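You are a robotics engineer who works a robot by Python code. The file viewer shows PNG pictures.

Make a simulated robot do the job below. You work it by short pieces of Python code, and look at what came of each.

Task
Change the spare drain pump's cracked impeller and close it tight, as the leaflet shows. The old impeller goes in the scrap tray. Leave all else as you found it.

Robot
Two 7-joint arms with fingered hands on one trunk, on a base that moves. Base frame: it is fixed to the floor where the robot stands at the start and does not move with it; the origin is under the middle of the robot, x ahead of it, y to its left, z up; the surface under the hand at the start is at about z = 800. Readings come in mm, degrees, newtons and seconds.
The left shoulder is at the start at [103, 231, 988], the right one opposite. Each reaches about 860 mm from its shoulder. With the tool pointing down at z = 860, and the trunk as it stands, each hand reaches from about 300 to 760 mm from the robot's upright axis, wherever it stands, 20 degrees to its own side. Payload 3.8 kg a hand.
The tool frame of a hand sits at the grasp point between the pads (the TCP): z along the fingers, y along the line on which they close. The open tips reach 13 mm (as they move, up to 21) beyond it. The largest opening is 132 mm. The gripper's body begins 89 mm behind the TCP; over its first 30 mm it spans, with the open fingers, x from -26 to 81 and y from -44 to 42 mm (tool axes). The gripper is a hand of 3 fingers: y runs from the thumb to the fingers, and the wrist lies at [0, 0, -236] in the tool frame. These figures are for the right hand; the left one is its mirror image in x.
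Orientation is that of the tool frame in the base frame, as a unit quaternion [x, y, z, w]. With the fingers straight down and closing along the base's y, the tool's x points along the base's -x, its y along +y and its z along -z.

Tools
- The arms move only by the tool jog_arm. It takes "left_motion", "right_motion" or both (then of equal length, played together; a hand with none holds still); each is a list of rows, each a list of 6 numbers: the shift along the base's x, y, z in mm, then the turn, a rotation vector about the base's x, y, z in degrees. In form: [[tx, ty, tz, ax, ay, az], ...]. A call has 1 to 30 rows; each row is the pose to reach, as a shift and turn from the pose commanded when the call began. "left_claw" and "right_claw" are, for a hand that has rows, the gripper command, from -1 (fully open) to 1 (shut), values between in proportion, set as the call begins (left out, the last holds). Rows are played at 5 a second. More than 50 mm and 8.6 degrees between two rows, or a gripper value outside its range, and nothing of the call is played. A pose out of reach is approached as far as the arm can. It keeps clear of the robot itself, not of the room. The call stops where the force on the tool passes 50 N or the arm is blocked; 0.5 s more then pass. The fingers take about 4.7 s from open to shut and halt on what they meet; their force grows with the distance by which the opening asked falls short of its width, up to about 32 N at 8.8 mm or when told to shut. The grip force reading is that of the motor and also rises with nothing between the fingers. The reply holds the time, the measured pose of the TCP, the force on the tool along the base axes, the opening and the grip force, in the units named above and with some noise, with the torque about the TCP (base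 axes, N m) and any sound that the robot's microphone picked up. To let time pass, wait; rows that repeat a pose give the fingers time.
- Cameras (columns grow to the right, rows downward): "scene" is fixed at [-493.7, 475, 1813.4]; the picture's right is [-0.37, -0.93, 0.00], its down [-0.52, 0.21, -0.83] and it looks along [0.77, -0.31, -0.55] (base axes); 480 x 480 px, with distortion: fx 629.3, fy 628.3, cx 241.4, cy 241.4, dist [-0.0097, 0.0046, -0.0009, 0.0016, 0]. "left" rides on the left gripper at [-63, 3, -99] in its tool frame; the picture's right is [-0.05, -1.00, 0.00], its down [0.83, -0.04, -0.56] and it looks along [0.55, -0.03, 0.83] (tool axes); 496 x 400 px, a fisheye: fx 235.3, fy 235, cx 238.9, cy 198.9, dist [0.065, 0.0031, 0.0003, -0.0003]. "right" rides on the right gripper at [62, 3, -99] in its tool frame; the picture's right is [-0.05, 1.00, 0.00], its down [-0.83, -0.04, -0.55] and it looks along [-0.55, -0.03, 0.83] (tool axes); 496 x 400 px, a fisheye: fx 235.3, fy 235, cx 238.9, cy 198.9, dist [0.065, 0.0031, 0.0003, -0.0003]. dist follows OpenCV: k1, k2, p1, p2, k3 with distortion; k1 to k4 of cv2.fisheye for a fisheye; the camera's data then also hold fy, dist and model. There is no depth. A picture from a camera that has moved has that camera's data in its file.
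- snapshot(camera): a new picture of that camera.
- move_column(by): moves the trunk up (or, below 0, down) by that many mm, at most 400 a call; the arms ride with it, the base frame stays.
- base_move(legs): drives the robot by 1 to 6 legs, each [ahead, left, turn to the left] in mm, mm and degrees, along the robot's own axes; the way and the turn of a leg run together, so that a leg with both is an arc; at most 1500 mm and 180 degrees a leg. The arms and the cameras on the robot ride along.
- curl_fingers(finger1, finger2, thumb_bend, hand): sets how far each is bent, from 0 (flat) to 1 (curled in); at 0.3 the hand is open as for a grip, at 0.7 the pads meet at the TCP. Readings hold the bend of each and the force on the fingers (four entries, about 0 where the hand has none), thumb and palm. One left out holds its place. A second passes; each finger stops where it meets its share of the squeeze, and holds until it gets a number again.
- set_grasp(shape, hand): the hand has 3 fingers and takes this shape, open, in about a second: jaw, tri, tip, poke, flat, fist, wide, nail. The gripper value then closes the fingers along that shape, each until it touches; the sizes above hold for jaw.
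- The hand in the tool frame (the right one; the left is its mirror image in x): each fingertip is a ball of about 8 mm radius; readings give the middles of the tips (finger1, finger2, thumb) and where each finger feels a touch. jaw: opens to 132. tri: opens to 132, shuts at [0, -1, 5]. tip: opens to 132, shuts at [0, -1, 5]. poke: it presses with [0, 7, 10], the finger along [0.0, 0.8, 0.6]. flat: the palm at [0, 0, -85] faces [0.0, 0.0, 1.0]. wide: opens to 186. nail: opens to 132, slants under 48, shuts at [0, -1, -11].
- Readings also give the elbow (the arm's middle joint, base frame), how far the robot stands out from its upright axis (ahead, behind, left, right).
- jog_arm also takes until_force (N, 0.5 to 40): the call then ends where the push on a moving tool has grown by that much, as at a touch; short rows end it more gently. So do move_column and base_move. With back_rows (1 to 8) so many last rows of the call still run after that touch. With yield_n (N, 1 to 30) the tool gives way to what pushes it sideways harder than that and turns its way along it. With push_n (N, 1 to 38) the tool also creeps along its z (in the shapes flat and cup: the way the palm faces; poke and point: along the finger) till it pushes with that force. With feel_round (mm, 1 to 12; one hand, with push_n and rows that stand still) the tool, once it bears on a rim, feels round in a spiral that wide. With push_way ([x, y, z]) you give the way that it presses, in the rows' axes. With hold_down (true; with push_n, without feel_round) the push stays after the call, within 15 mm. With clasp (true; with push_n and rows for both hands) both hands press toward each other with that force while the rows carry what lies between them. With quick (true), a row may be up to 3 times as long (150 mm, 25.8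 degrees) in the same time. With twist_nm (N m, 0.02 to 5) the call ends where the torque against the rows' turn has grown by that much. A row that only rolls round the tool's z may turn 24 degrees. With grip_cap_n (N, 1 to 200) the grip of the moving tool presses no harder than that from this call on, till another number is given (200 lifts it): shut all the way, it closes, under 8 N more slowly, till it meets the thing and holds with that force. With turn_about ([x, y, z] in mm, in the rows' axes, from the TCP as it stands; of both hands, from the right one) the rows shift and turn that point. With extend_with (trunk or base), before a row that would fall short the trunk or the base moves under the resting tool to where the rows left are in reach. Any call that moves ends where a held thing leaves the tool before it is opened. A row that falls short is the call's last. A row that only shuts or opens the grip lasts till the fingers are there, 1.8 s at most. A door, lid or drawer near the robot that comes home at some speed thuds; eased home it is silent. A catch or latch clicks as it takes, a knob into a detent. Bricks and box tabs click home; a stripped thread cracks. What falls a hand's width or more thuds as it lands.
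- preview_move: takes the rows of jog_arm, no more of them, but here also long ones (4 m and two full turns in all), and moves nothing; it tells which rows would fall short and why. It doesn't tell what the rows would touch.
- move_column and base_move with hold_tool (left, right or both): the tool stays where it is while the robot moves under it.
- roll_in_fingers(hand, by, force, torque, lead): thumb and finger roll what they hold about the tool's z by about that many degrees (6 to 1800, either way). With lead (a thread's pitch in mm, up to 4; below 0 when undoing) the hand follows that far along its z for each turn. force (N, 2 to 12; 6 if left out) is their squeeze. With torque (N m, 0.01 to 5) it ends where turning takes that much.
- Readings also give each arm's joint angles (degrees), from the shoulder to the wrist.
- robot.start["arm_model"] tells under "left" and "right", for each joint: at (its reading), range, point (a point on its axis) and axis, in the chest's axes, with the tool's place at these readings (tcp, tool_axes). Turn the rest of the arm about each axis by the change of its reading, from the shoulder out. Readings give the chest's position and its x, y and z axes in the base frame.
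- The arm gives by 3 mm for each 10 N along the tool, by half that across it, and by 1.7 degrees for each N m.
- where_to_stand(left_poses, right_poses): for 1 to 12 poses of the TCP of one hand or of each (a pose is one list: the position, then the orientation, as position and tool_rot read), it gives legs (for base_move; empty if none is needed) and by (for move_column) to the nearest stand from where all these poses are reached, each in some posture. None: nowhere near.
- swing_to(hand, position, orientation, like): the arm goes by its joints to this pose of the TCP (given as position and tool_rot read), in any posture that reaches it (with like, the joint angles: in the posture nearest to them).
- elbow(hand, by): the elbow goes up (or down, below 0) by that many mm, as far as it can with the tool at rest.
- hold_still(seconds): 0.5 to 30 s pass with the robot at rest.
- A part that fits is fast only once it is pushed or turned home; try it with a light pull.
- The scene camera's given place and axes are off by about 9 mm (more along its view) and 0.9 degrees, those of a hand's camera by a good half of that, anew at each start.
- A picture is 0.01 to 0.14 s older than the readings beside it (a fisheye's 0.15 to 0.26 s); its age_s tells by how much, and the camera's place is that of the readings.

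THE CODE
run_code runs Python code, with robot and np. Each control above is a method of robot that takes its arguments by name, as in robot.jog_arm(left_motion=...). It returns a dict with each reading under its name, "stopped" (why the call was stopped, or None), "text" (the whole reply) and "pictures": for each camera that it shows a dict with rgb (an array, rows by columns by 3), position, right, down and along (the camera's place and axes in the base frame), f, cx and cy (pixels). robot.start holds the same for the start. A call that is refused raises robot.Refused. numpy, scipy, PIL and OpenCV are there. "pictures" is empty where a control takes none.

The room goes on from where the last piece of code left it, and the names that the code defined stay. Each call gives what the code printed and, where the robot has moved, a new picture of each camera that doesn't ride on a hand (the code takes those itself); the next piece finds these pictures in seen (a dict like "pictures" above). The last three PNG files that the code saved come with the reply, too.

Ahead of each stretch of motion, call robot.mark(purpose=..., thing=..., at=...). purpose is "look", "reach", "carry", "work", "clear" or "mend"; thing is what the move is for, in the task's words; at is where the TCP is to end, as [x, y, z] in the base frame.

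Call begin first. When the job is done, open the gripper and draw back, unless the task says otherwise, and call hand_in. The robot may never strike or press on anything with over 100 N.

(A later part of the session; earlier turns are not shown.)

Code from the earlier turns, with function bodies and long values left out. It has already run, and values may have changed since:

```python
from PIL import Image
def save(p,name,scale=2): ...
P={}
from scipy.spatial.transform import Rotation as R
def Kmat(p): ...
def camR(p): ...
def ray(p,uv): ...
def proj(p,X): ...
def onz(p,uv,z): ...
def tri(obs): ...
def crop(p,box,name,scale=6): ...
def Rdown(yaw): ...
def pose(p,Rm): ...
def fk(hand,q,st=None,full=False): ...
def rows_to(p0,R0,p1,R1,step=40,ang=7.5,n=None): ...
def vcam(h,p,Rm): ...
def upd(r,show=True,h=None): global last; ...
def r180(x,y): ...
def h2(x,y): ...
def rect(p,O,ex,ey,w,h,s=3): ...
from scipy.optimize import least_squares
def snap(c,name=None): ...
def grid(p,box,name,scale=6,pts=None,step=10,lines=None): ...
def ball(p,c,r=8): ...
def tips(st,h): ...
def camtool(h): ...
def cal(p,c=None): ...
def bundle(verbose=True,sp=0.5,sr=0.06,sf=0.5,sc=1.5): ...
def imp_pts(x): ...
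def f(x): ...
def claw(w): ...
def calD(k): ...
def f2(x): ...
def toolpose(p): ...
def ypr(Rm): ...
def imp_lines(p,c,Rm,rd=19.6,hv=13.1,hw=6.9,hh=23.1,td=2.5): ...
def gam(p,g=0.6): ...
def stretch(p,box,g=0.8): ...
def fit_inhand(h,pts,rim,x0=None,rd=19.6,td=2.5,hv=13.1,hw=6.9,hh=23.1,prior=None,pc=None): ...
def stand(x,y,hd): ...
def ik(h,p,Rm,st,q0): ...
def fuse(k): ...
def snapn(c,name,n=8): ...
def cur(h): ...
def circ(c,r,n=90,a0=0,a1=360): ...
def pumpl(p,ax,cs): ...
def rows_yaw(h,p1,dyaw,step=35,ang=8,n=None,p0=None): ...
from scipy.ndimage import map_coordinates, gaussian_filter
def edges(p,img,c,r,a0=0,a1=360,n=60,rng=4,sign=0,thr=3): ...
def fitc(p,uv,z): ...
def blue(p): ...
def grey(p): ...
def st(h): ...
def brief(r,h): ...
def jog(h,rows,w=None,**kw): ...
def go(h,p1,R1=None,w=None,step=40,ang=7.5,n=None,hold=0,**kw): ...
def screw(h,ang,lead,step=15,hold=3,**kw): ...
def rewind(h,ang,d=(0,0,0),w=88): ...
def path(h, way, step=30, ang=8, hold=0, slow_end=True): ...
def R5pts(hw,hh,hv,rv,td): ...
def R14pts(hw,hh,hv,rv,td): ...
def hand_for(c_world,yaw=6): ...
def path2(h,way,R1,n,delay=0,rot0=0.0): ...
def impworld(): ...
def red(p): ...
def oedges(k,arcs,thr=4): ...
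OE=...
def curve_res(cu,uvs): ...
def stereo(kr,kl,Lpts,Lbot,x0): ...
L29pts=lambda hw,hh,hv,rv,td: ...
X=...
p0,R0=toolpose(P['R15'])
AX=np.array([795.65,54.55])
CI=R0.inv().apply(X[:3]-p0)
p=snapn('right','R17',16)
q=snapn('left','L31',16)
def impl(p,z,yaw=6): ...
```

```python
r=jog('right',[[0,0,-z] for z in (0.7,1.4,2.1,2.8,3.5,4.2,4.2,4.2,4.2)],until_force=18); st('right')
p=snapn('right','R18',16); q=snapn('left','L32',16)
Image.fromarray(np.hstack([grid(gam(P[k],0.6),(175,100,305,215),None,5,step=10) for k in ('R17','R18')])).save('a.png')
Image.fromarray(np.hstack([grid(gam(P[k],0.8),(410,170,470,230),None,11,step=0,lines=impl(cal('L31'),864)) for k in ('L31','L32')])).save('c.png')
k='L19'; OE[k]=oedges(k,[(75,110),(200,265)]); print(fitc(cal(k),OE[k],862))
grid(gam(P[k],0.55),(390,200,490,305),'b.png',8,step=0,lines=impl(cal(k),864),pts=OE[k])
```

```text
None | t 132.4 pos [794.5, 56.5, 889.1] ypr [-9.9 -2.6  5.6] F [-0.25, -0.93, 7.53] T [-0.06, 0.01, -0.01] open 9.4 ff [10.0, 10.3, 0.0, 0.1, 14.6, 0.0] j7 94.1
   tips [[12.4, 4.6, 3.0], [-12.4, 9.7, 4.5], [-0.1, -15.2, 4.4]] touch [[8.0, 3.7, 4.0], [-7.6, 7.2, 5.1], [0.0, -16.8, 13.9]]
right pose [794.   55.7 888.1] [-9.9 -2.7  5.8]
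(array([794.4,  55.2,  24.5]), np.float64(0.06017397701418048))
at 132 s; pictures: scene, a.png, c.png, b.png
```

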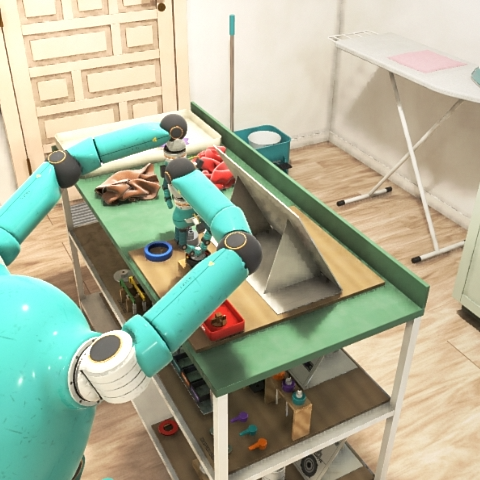

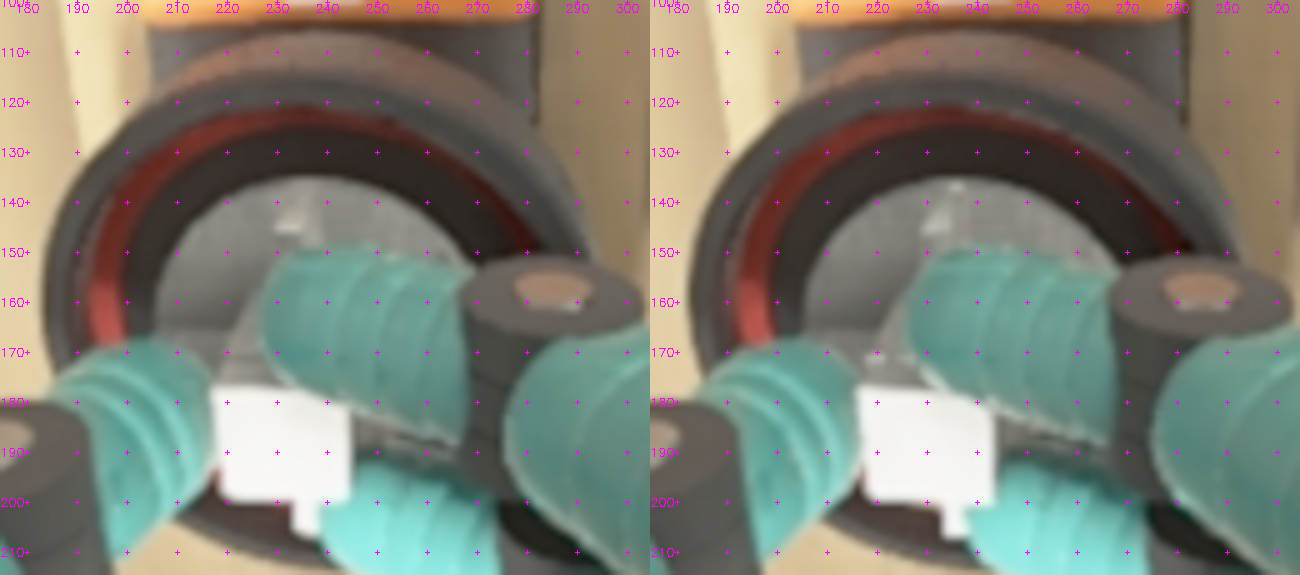

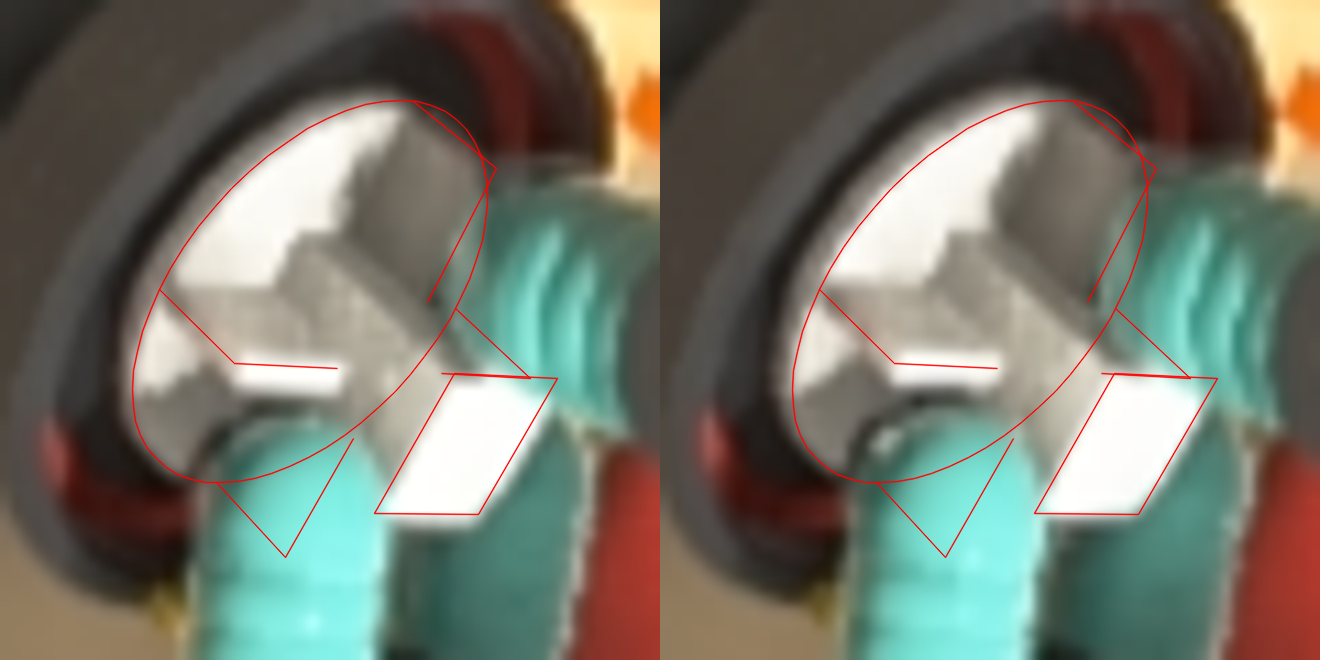

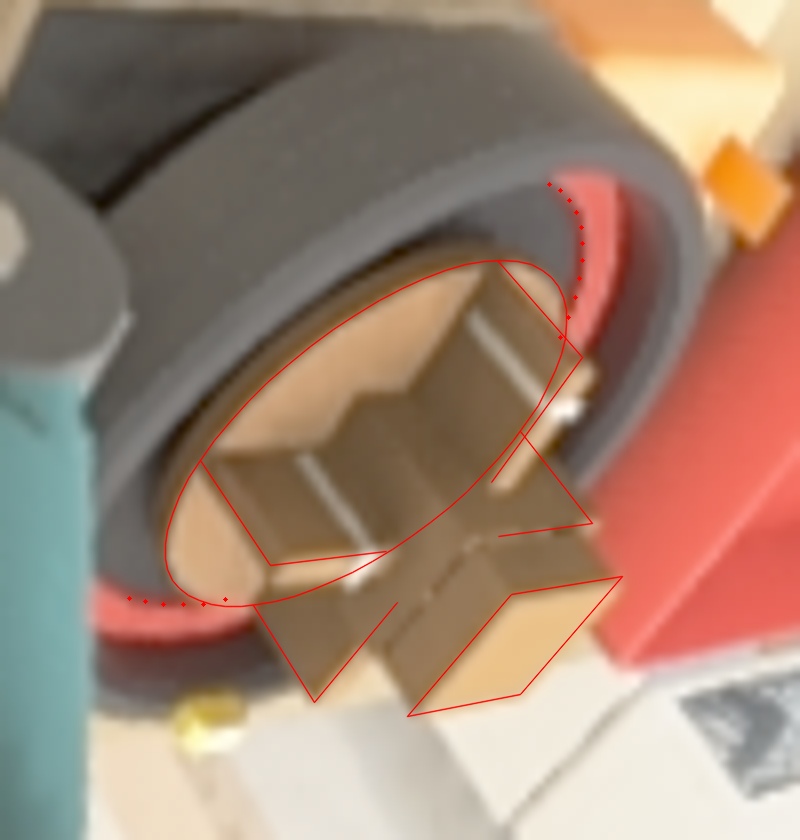

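```python
def zon(p,uv,axy=AX):
    d=ray(p,uv)[0]; t=((axy-p['position'][:2])@d[:2])/(d[:2]@d[:2]); return p['position']+t*d
pl=cal('L29')
ims=[grid(gam(P['L29'],0.45),(425,182,455,212),None,20,step=5,lines=pumpl(pl,AX,[(6,z)])) for z in (863,864)]
Image.fromarray(np.hstack(ims)).save('a.png')
def fitz(k,pts,bot):
    p=cal(k); Rz=R.from_euler('z',6,degrees=True)
    def f(x):
        res=[]
        for X_,uv in pts: res+=list(proj(p,Rz.apply(X_)+x)[0]-uv)
        return res+curve_res(proj(p,circ(x,19.3,721)),bot)+list((x[:2]-AX)/0.2)
    return least_squares(f,[*AX,864]).x
hw,hh,hv,rv,td=6.75,23.8,13.6,19.4,3.1
print('new',fitz('L31',[((hw,-hw,hh),(450.6,204)),((hw,hw,hh),(443.5,217)),((-hw,hw,hh),(452.6,217.2)),((rv,0,hv),(430.8,203.2)),((hw,-hw,td),(436.7,190.5))],[(420.6,204),(423,194.5),(429,186),(437,179.7),(444,177.5)]))
print('old',fitz('L19',[((hw,-hw,hh),(453.3,274.3)),((hw,hw,hh),(441.8,289)),((-hw,hw,hh),(455.3,286.6)),((-hw,-hw,hh),(467.5,272)),((rv,0,hv),(423.3,271.5)),((hw,-hw,td),(434.2,249.3))],[(409,264),(415,251.5),(426,240),(437,232.3),(446,229.8)]))
Image.fromarray(np.hstack([grid(gam(P[k],0.4),b,None,s,step=0,lines=pumpl(cal(k),AX,[(32,868),(28.7,868)])) for k,b,s in (('L19',(392,205,482,295),8),('L29',(400,158,472,230),10))])).save('b.png')
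```

```text
new [795.7  54.6 864.8]
old [795.6  54.5 864.5]
at 132 s; pictures: a.png, b.png
```

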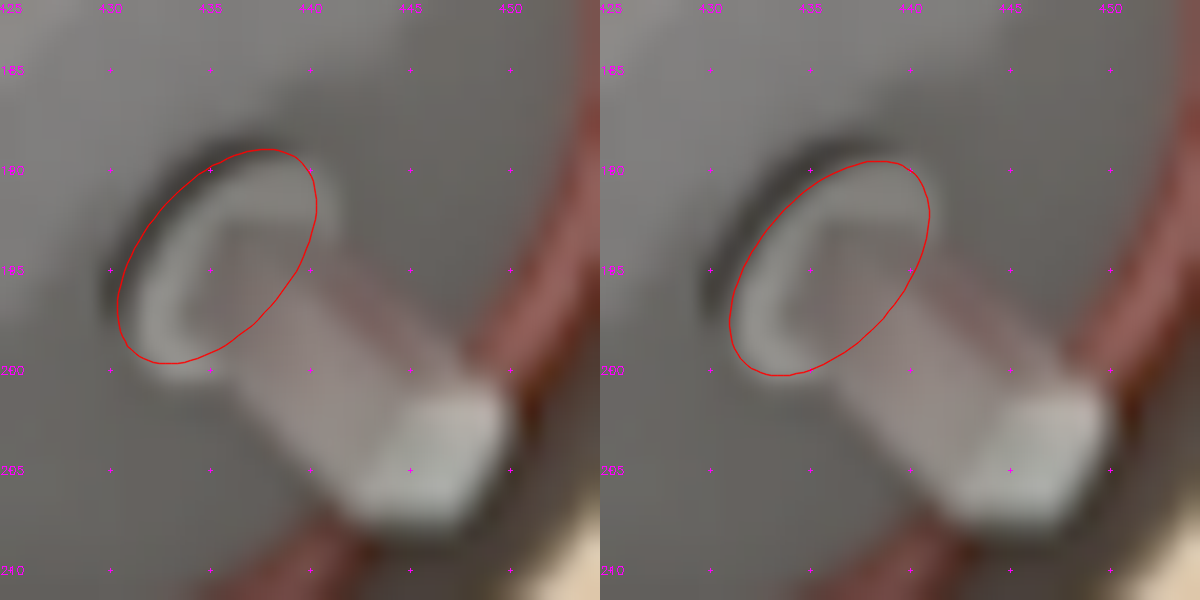

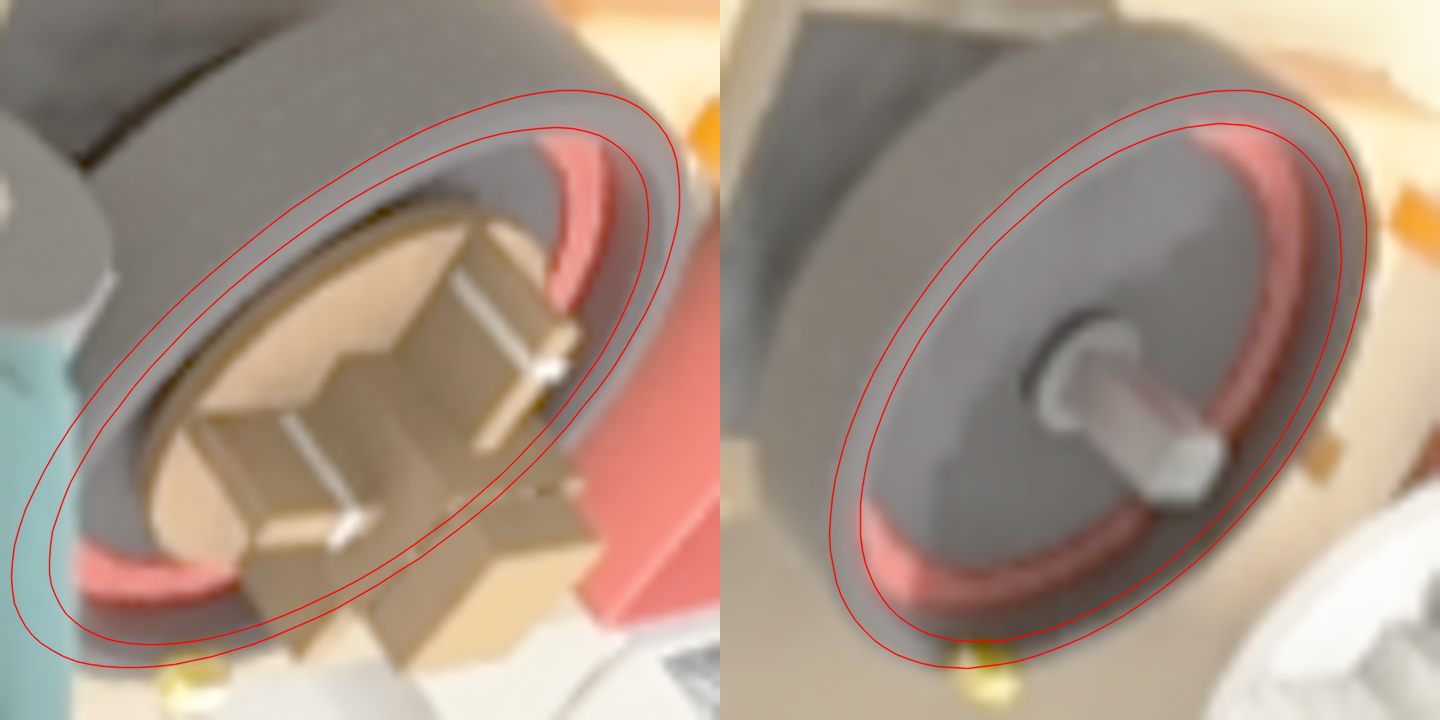

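```python
r=jog('right',[[0,0,-z] for z in (1,2,3,3,3)],until_force=12)
r=jog('right',[[0,0,z] for z in (2.5,5,7,7.8,8.5,8.5,8.5,8.5)]); st('right')
p=snapn('right','R19',16); q=snapn('left','L33',16)
Image.fromarray(np.hstack([grid(gam(P[k],0.8),(410,170,470,230),None,11,step=0,lines=impl(cal('L31'),864.7)) for k in ('L32','L33')])).save('c.png')
```

```text
None | t 133.6 pos [794.4, 56.0, 887.9] ypr [-10.1  -2.7   5.8] F [-0.27, -0.11, 13.0] T [-0.06, 0.0, 0.03] open 9.8 ff [11.4, 10.5, 0.0, 0.1, 15.2, 0.0] j7 94.2
   tips [[11.6, 4.6, 2.2], [-12.4, 9.7, 4.5], [-0.1, -15.2, 4.4]] touch [[9.1, 4.1, 5.5], [-7.0, 7.3, 6.5], [-0.2, -17.0, 13.7]]
None | t 135.3 pos [793.5, 55.4, 891.3] ypr [-9.5 -2.4  5.6] F [0.01, -0.27, 0.2] T [0.02, 0.01, -0.02] open 9.3 ff [7.6, 10.1, 0.0, 0.0, 12.4, 0.0] j7 93.9
   tips [[11.7, 5.2, 3.4], [-12.4, 9.7, 4.5], [-0.1, -15.2, 4.4]] touch [[6.6, 5.3, 3.7], [-8.5, 6.6, 5.1], [-0.3, -17.0, 13.7]]
right pose [793.9  55.5 890.8] [-9.6 -2.5  5.8]
at 135 s; pictures: scene, c.png
```

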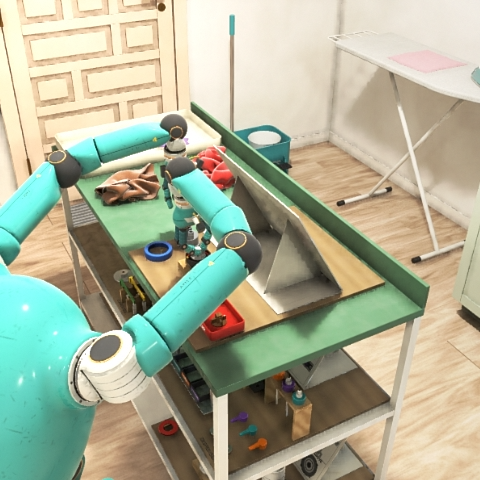

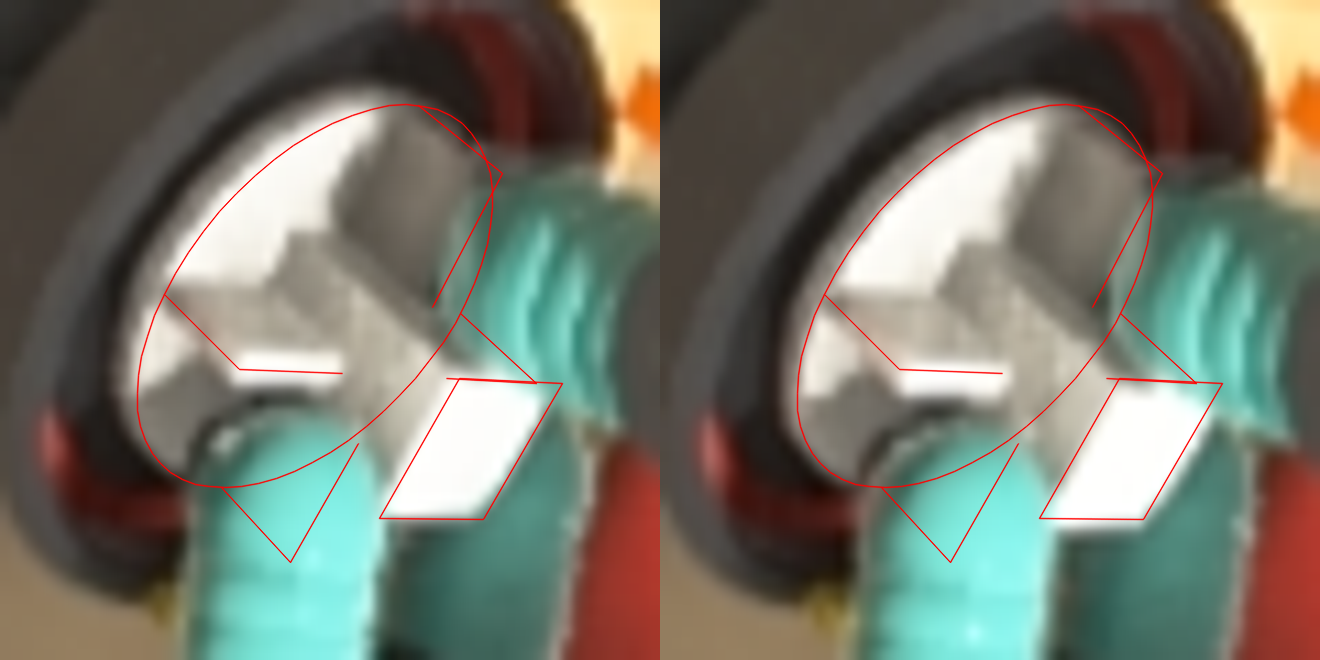

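```python
r=jog('right',[[0,0,z] for z in (0.4,0.8,1.2,1.6,2,2.4,2.4,2.4,2.4)],until_force=1.5); st('right')
print(r['text'])
p=snapn('right','R20',16); q=snapn('left','L34',16)
Image.fromarray(np.hstack([grid(gam(P[k],0.8),(410,170,470,230),None,11,step=0,lines=impl(cal('L31'),864.7)) for k in ('L33','L34')])).save('c.png')
```

```text
None | t 137.3 pos [792.9, 55.4, 892.8] ypr [-9.5 -2.4  5.6] F [-0.53, -0.14, 0.24] T [0.03, 0.02, 0.0] open 9.3 ff [7.7, 10.2, 0.0, 0.0, 12.5, 0.0] j7 93.8
   tips [[11.7, 5.2, 3.4], [-12.4, 9.7, 4.5], [-0.1, -15.2, 4.4]] touch [[7.0, 5.4, 4.9], [-7.9, 7.6, 4.5], [-0.7, -17.7, 14.3]]
right pose [793.   54.9 892.4] [-9.7 -2.6  5.7]
clock: 137.3
left_position: [985.3, 48.8, 906.1]
left_tool_rot: [0.671, 0.742, 0.001, -0.004]
left_contact_force: [0.4, 0.9, -0.6]
left_mean force: [0.33, -0.1, 0.0]
left_wrist_torque: [0.0, -0.01, -0.03]
left_opening: 31.7
left_finger_force: 0.1
left_shape: jaw
left_bend: [0.6, 0.61, 0.61]
left_finger forces: [0.1, 0.0, 0.0, 0.1, 0.0, 0.1]
left_fingertips: [[-12.2, 24.0, 4.6], [11.4, 23.3, 4.7], [0.4, -23.7, 3.5]]
left_joint angles: [138.9, 49.0, -85.3, 50.6, -74.8, 101.3, -79.2]
left_elbow: [979.1, 340.6, 1078.3]
right_position: [792.9, 55.4, 892.8]
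right_tool_rot: [-0.047, 0.995, -0.082, 0.025]
right_contact_force: [0.3, -0.1, -0.1]
right_mean force: [-0.53, -0.14, 0.24]
right_wrist_torque: [0.03, 0.02, 0.0]
right_opening: 9.3
right_finger_force: 15.2
right_shape: tip
right_bend: [0.72, 0.69, 0.66]
right_finger forces: [7.7, 10.2, 0.0, 0.0, 12.5, 0.0]
right_fingertips: [[11.7, 5.2, 3.4], [-12.4, 9.7, 4.5], [-0.1, -15.2, 4.4]]
right_touch: [[7.0, 5.4, 4.9], [-7.9, 7.6, 4.5], [-0.7, -17.7, 14.3]]
right_joint angles: [138.9, 40.5, -76.3, 81.2, -83.5, 96.1, 93.8]
right_elbow: [486.8, 65.9, 1073.2]
right joints allow a turn about the tool's z of: [80.0, -260.0]
trunk travel left (down, up): [-264.0, 218.0]
robot x, y, heading: [523.6, 558.3, -62.1]
stands out: [752.0, 296.0, 376.0, 321.0]
chest position: [550.7, 503.1, 969.4]
chest axes: [[0.3829, -0.729, -0.5674], [0.8853, 0.465, 0.0], [0.2638, -0.5023, 0.8235]]
stops so far: 1
at 137 s; pictures: scene, c.png
```

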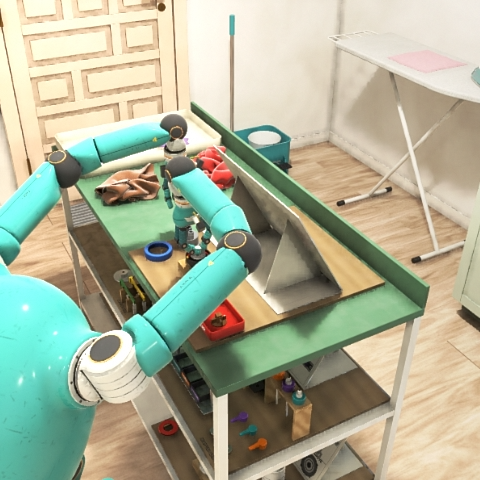

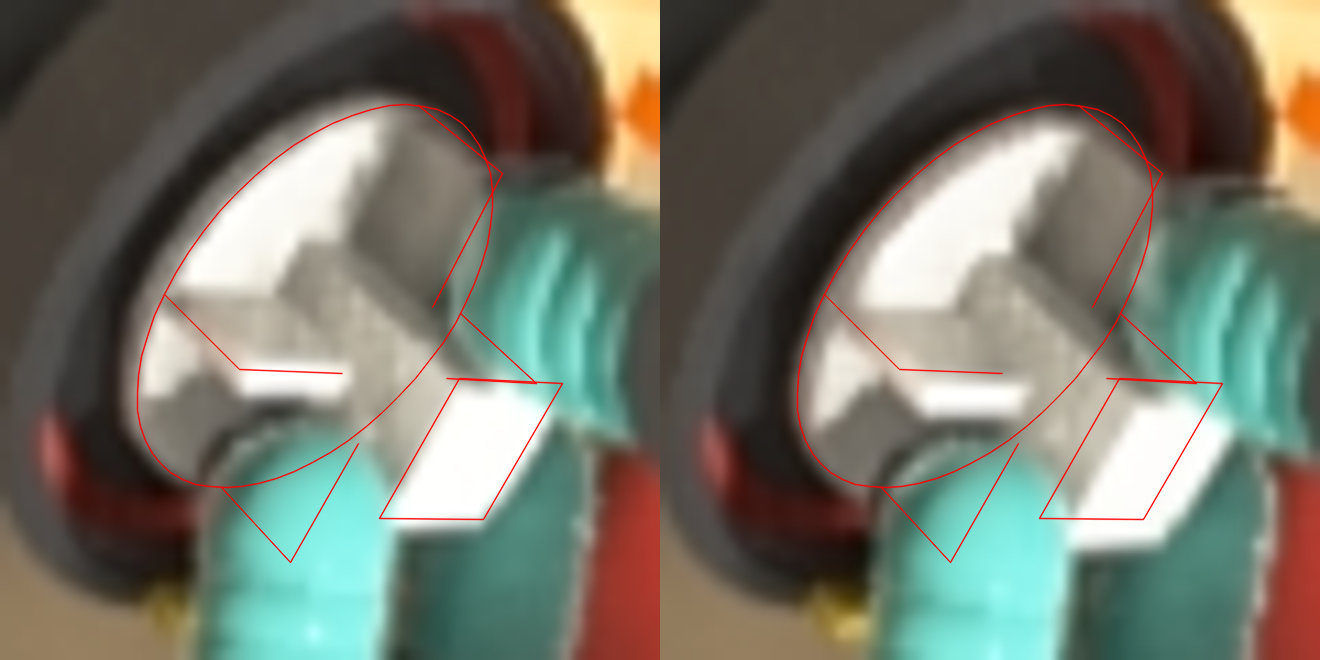

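```python
def shift(k1,k2,box,ch=None):
    a=grey(P[k1]) if ch is None else ch(P[k1]); b=grey(P[k2]) if ch is None else ch(P[k2])
    yy,xx=np.mgrid[box[1]:box[3],box[0]:box[2]]; A=a[yy,xx]
    best=None
    for u0 in (-3,0,3):
        s=least_squares(lambda x:(map_coordinates(b,[yy+x[1],xx+x[0]],order=3)*x[2]+x[3]-A).ravel(),[u0,0,1,0],diff_step=None,x_scale=[1,1,.1,5])
        if best is None or s.cost<best.cost: best=s
    return np.round(best.x[:2],2).tolist()
for n,b in dict(vane=(231,130,247,152),key=(227,200,243,211),motorcorner=(186,104,200,116),coil=(280,108,296,122),oring=(255,115,280,140),label=(290,140,330,165)).items(): print(n,shift('L21','L22',b))
Image.fromarray(np.vstack([grid(gam(P[k],0.5),(205,125,275,200),None,8,step=5) for k in ('L21','L22')])).save('a.png')
for X_ in [(795.6,40,878),(792.4,85,870),(795.6,54.5,888),(740,50,846),(822,37,840)]:
    print(X_,proj(cal('L21'),X_)[0],proj(cal('L22'),X_)[0]-proj(cal('L21'),X_)[0])
```

```text
vane [-2.92, -0.41]
key [14.3, -1.35]
motorcorner [-2.53, 0.1]
coil [-2.7, -0.42]
oring [-2.79, -0.09]
label [-2.68, -0.28]
(795.6, 40, 878) [240.6 146.3] [-4.6 -1.6]
(792.4, 85, 870) [234.1 206.1] [-3.8 -1.2]
(795.6, 54.5, 888) [236.4 178.8] [-4.6 -1.6]
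(740, 50, 846) [314.9 155.8] [-3.6 -1.4]
(822, 37, 840) [201.5 116.5] [-3.9 -1.1]
at 137 s; pictures: a.png
```

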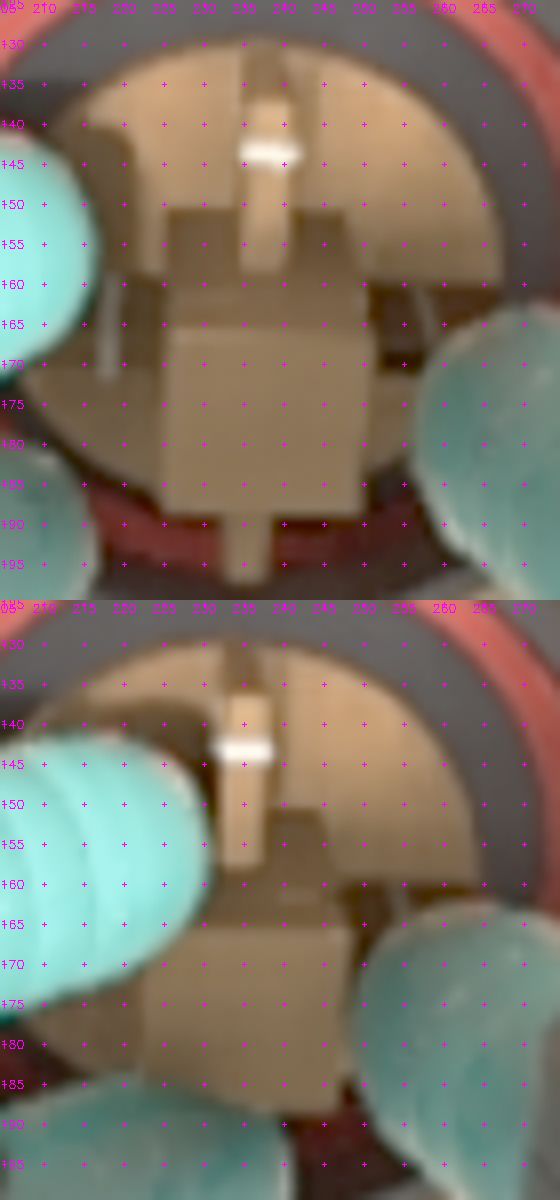

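```python
robot.mark(purpose='mend',thing="the new impeller",at=[794,55,888])
r=jog('right',[[0,0,z] for z in (2,5,9,13,17,20,21,21,21)],until_force=4); st('right')
p=snapn('right','R21',24); q=snapn('left','L35',24)
def offs(k):
    e=oedges(k,[(115,265)]); Xe=onz(cal(k),e,862)[:,:2]
    a=least_squares(lambda x:np.linalg.norm(Xe-x,axis=1)-24.9,AX,loss='soft_l1',f_scale=0.2).x
    t,Rm=toolpose(P[k]); c=t+Rm.apply(CI); print(k,'housing',a,'imp',c,'need',a-c[:2]); return a-c[:2]
offs('R21')
for n,b in dict(vane=(226,131,244,148),hub=(214,174,236,203),far=(226,192,240,210)).items(): print(n,shift('R16','R21',b))
Image.fromarray(np.hstack([grid(gam(P[k],0.6),(175,90,305,215),None,5,step=10) for k in ('R16','R21')])).save('a.png')
Image.fromarray(np.hstack([grid(gam(P[k],0.8),(415,175,485,245),None,10,step=5) for k in ('L30','L35')])).save('c.png')
```

```text
None | t 139.3 pos [793.3, 55.6, 914.7] ypr [-9.5 -2.4  5.6] F [0.03, 0.09, 0.19] T [0.0, -0.01, -0.03] open 9.3 ff [7.7, 10.2, 0.0, 0.0, 12.4, 0.1] j7 92.6
   tips [[11.7, 5.2, 3.4], [-12.4, 9.7, 4.5], [-0.1, -15.2, 4.4]] touch [[7.4, 4.8, 3.7], [-6.9, 6.6, 4.0], [0.1, -17.1, 14.3]]
right pose [793.3  55.6 914.2] [-9.6 -2.5  5.7]
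R21 housing [795.1  55. ] imp [794.6  55.4 888.7] need [ 0.5 -0.4]
vane [-0.52, 0.2]
hub [-1.12, -0.12]
far [-0.81, 0.19]
at 139 s; pictures: scene, a.png, c.png
```

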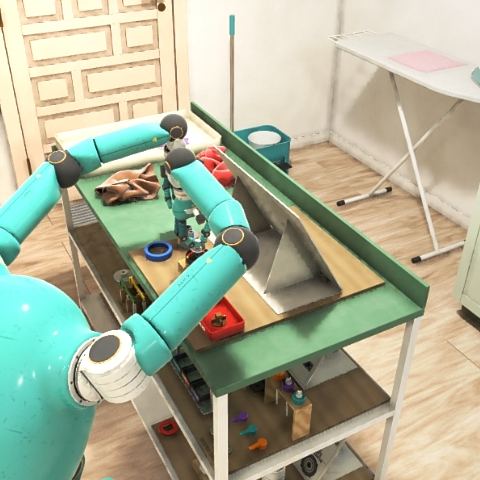

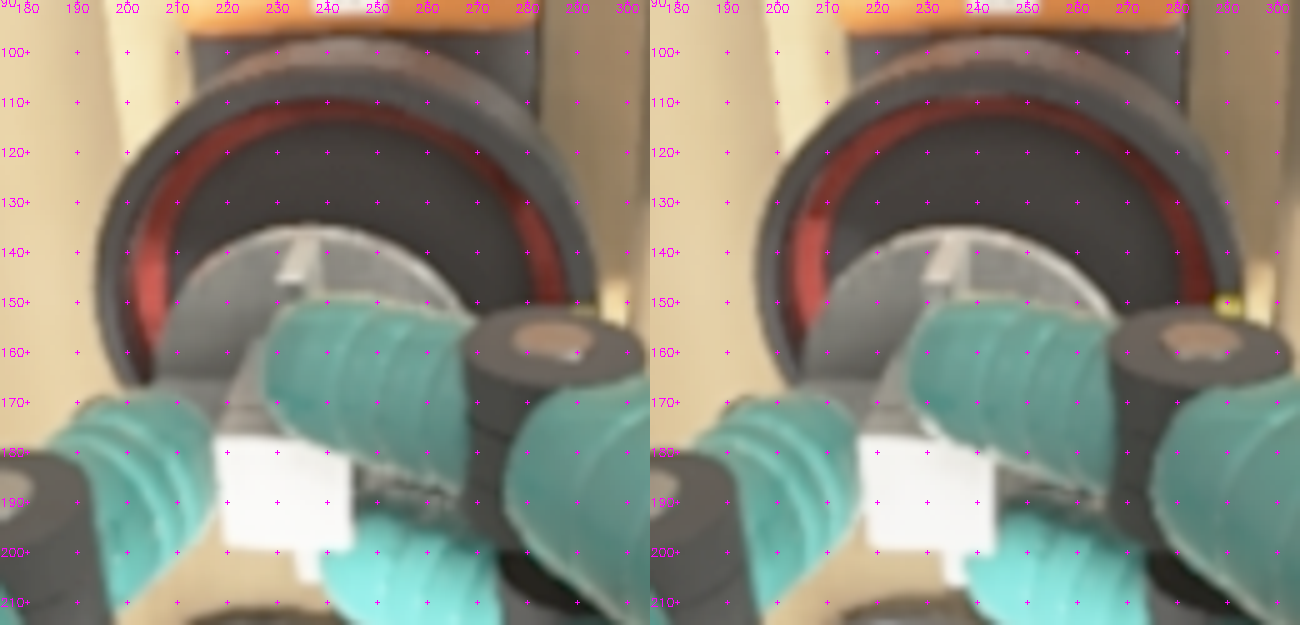

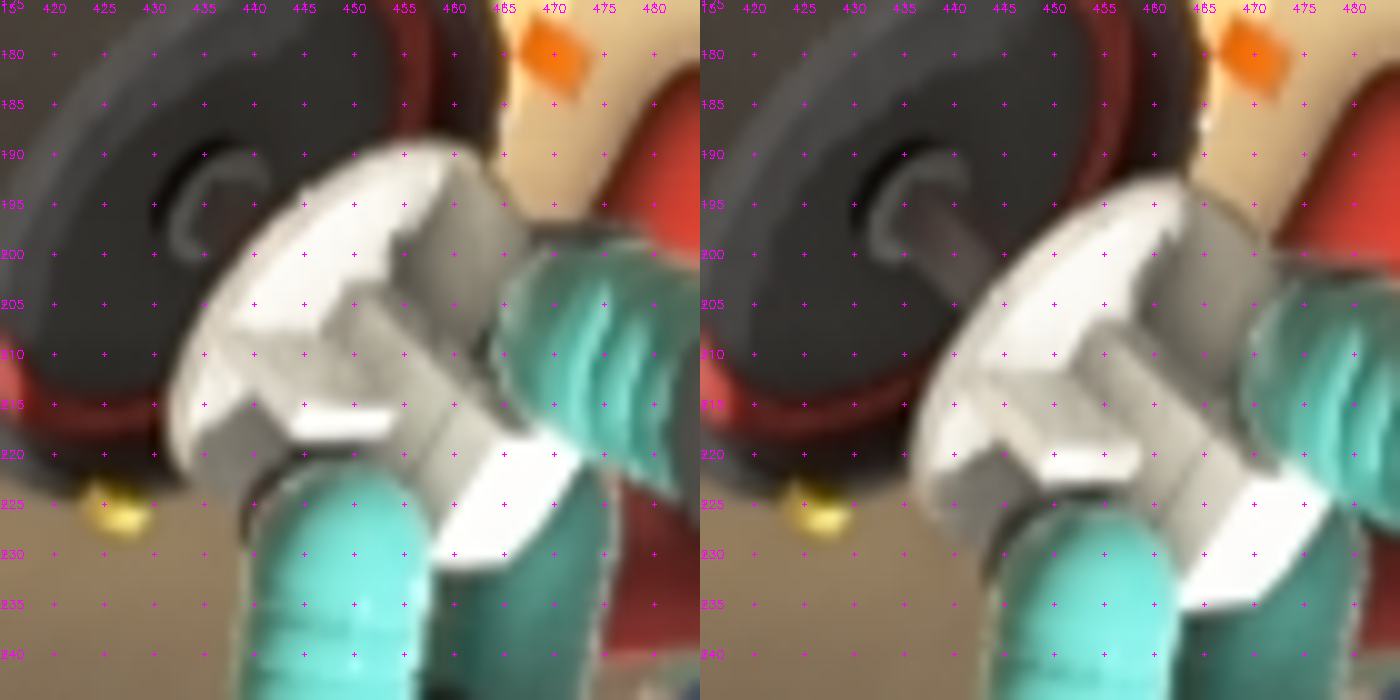

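```python
zs=[3,6,8,9,10,11,12.5,14,16,18,19.5,20.5]+list(np.arange(21,27.1,0.4))
r=jog('right',[[0.45,-0.1,-z] for z in zs],until_force=1.3); st('right')
p=snapn('right','R22',16); q=snapn('left','L36',16)
for k in ('L31','L32','L33','L34','L36'): print(k,shift('L31',k,(418,174,448,200)))
Image.fromarray(np.hstack([grid(gam(P[k],0.8),(410,170,470,230),None,11,step=0,lines=impl(cal('L31'),864.7)) for k in ('L32','L36')])).save('c.png')
```

```text
stopped in row 25 (right hand): the force on the tool changed by as much as was asked; the commanded pose now lies on the row's line, as far along as the tool got | t 144.8 pos [793.5, 55.9, 889.2] ypr [-9.5 -2.4  5.6] F [-0.4, 0.1, 0.1] T [0.02, -0.05, 0.0] open 9.3 ff [8.1, 10.2, 0.0, 0.0, 12.6, 0.0] j7 93.9
   tips [[11.7, 5.2, 3.4], [-12.4, 9.7, 4.5], [-0.1, -15.2, 4.4]] touch [[7.3, 4.6, 4.8], [-6.5, 7.1, 5.0], [0.6, -17.0, 14.4]]
right pose [793.7  56.  889.3] [-9.6 -2.6  5.7]
L31 [-0.0, 0.0]
L32 [-0.56, -0.34]
L33 [0.25, 0.57]
L34 [1.71, 1.92]
L36 [-0.04, -0.16]
at 145 s; pictures: scene, c.png
```

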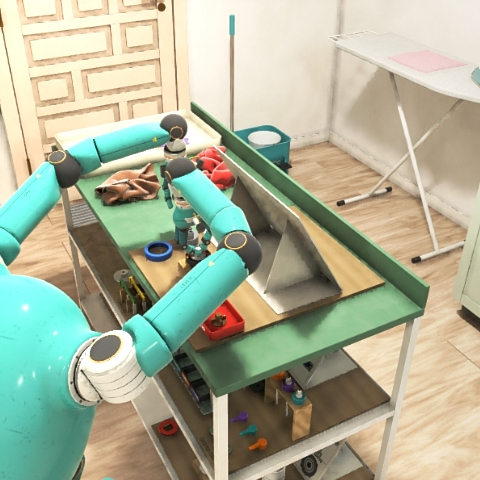

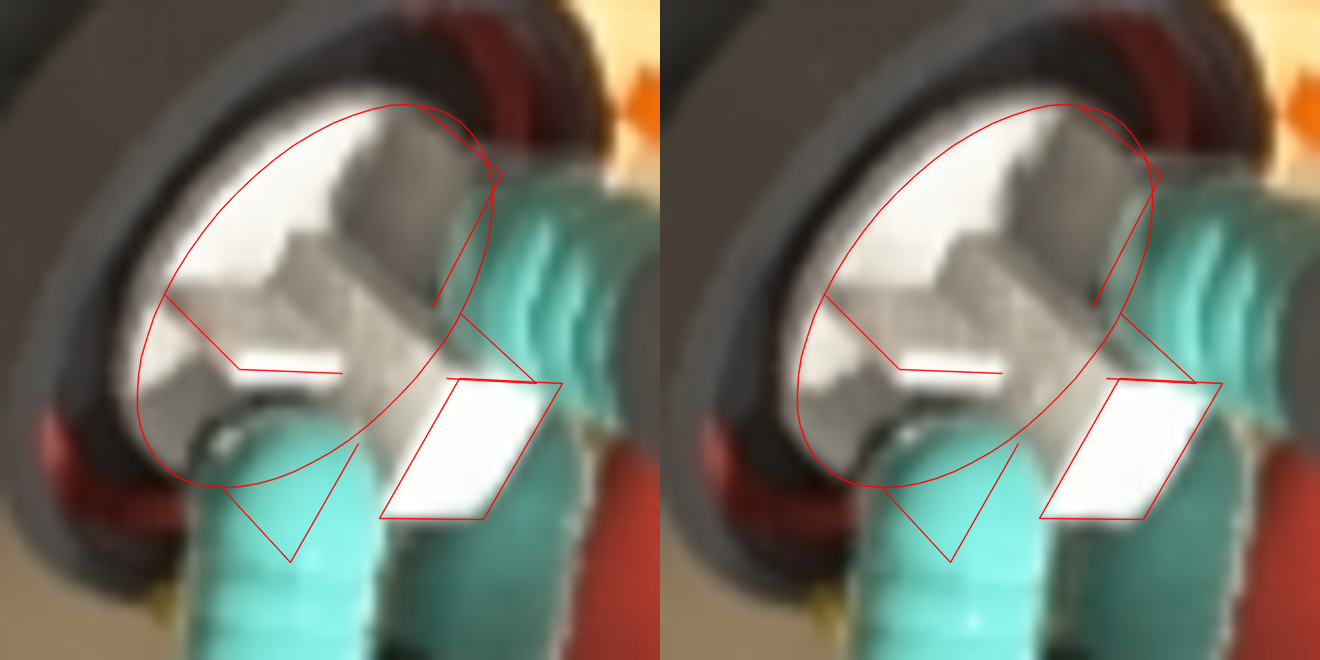

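```python
r=jog('right',[[0,0,-z] for z in (1.5,3,4.5,6,7.5,9,10.5,12,13.5,13.5,13.5,13.5)],until_force=30); st('right')
p=snapn('right','R23',16); q=snapn('left','L37',16)
for k in ('L32','L36','L37'): print(k,shift('L31',k,(418,174,448,200)),shift('L31',k,(400,152,425,185)))
Image.fromarray(np.hstack([grid(gam(P[k],0.8),(410,170,470,230),None,11,step=0,lines=impl(cal('L31'),864.7)) for k in ('L36','L37')])).save('c.png')
Image.fromarray(np.hstack([grid(gam(P[k],0.6),(175,100,305,215),None,5,step=10) for k in ('R22','R23')])).save('a.png')
```

```text
None | t 147.3 pos [794.9, 56.4, 886.6] ypr [-10.4  -2.9   5.7] F [-2.17, 0.98, 20.86] T [-0.17, 0.02, -0.03] open 10.6 ff [16.5, 9.6, 0.1, 0.1, 19.4, 0.0] j7 94.5
   tips [[12.2, 4.2, 0.5], [-12.1, 9.7, 3.0], [-0.1, -15.2, 4.4]] touch [[9.9, 2.4, 5.0], [-6.9, 5.9, 7.2], [0.5, -15.8, 11.1]]
right pose [794.   56.7 886.7] [-10.3  -3.1   5.8]
L32 [-0.56, -0.34] [-0.2, -0.47]
L36 [-0.04, -0.16] [-0.08, -0.01]
L37 [-1.12, -1.9] [-0.59, -1.65]
at 147 s; pictures: scene, c.png, a.png
```

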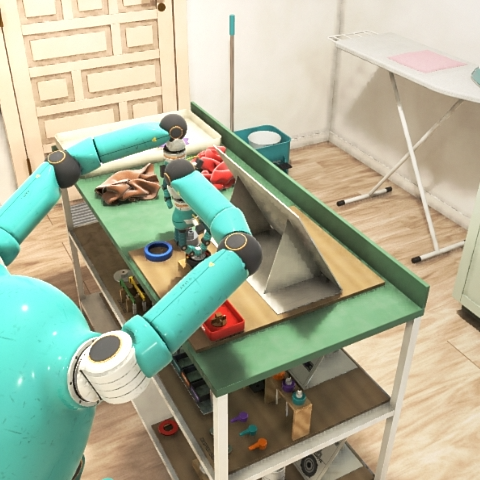

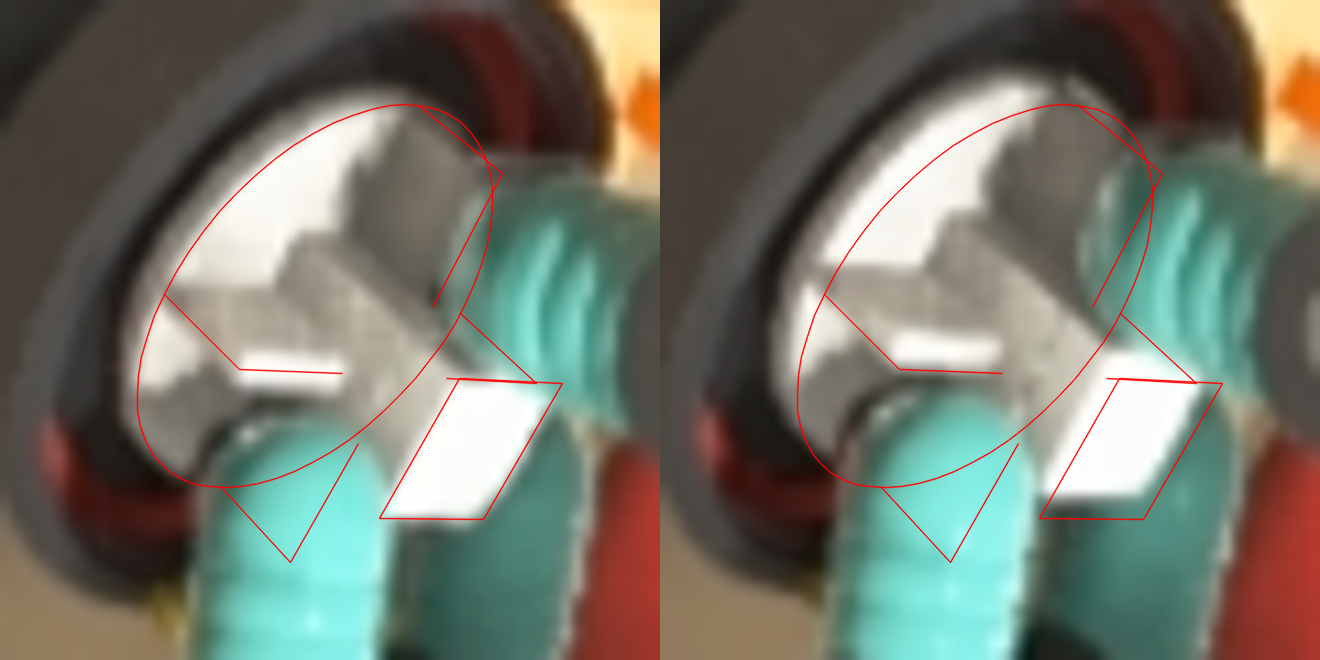

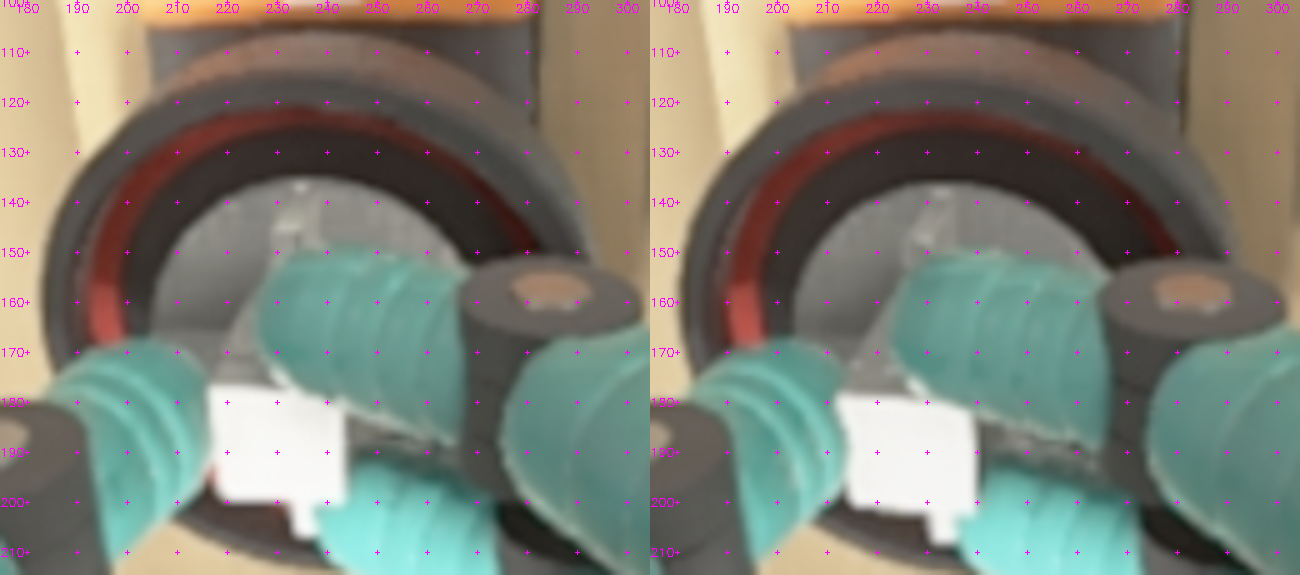

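```python
def hubtop(k,z=888.3):
    p=cal(k); img=grey(p); out=[]
    Rz=R.from_euler('z',6,degrees=True)
    for d,t in (((1,0),(0,1)),((-1,0),(0,1)),((0,1),(1,0)),((0,-1),(1,0))):
        s=np.arange(4.5,9.5,0.05); prof=0
        for a in (-5,-4,-3,3,4,5):
            X_=Rz.apply(np.c_[d[0]*s+t[0]*a,d[1]*s+t[1]*a,0*s])+[*AX,z]; uv=proj(p,X_); prof=prof+map_coordinates(img,[uv[:,1],uv[:,0]],order=3,prefilter=False)
        out.append(s[np.argmin(np.gradient(prof))])
    return np.round(out,2).tolist(),np.round(AX+Rz.apply([(out[0]-out[1])/2,(out[2]-out[3])/2,0])[:2],2).tolist()
for k,arc in (('L20',(185,355)),('L21',(185,335)),('L22',(185,335)),('L23',(190,335)),('L24',(190,335))):
    e=oedges(k,[arc]); print(k,np.round(fitc(cal(k),e,862)[0],2).tolist(),len(e),hubtop(k))
Image.fromarray(np.hstack([grid(gam(P[k],0.5),(190,100,285,205),None,5,step=0,lines=impl(cal(k),864.5)+pumpl(cal(k),AX,[(24.7,862)])) for k in ('L20','L21','L23')])).save('a.png')
```

```text
L20 [795.77, 55.55, 24.76] 34 ([6.85, 6.45, 7.5, 5.95], [795.77, 55.34])
L21 [795.81, 53.82, 24.67] 30 ([5.95, 7.25, 5.8, 7.8], [795.11, 53.49])
L22 [794.88, 54.55, 24.72] 30 ([9.3, 8.2, 6.5, 7.2], [796.23, 54.26])
L23 [796.36, 54.15, 24.81] 29 ([7.7, 5.7, 5.75, 7.4], [796.73, 53.83])
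L24 [795.63, 54.44, 24.62] 29 ([5.5, 7.3, 5.9, 7.3], [794.83, 53.76])
at 147 s; pictures: a.png
```

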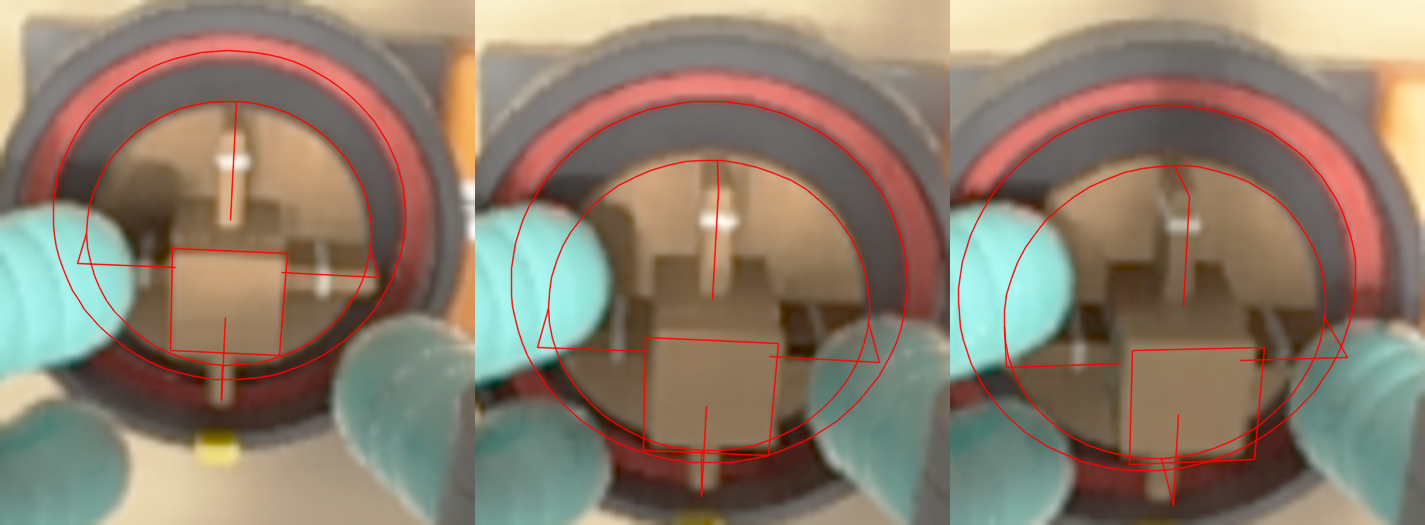

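```python
robot.mark(purpose='clear',thing="the new impeller",at=[520,120,980])
r=jog('right',[[0,0,z] for z in (4,8,11.5)])
r=jog('right',[[0,0,0.5],[0,0,1],[0,0,1.3],[0,0,1.5],[0,0,1.5],[0,0,4],[0,0,12],[0,0,25],[0,0,40],[0,0,40]],w=34); st('right')
p=snapn('right','R24',16); q=snapn('left','L38',16)
print(fitc(cal(p),oedges('R24',[(100,280)]),862),hubtop('R24'))
grid(gam(p,0.7),(170,80,310,200),'a.png',7,step=0,lines=impl(cal(p),864.5))
grid(gam(q,0.8),(400,160,475,235),'c.png',11,step=0,lines=impl(cal('L31'),864.5))
```

```text
None | t 148.2 pos [794.1, 55.1, 887.9] ypr [-9.8 -2.6  5.6] F [-0.2, 0.5, 2.8] T [0.01, 0.03, 0.01] open 9.7 ff [10.7, 9.9, 0.1, 0.0, 13.9, 0.0] j7 94.0
   tips [[11.7, 4.8, 1.6], [-11.7, 9.9, 3.7], [-0.1, -15.2, 4.4]] touch [[8.8, 3.5, 5.2], [-6.5, 6.3, 4.3], [-0.1, -16.7, 13.9]]
None | t 151.0 pos [794.6, 54.8, 927.0] ypr [-9.7 -2.5  5.6] F [0.2, -0.7, -0.4] T [0.02, 0.0, -0.01] open 36.0 ff [0.0, 0.0, 0.0, 0.1, 0.1, 0.0] j7 91.7
   tips [[12.3, 24.3, 4.6], [-12.1, 25.2, 4.4], [0.1, -26.3, 3.7]] touch None
right pose [794.   55.  926.3] [-9.6 -2.5  5.7]
(array([795.6,  54.2,  25. ]), np.float64(0.04893143249524279)) ([6.9, 7.3, 7.1, 7.95], [795.5, 54.11])
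at 151 s; pictures: scene, a.png, c.png
```

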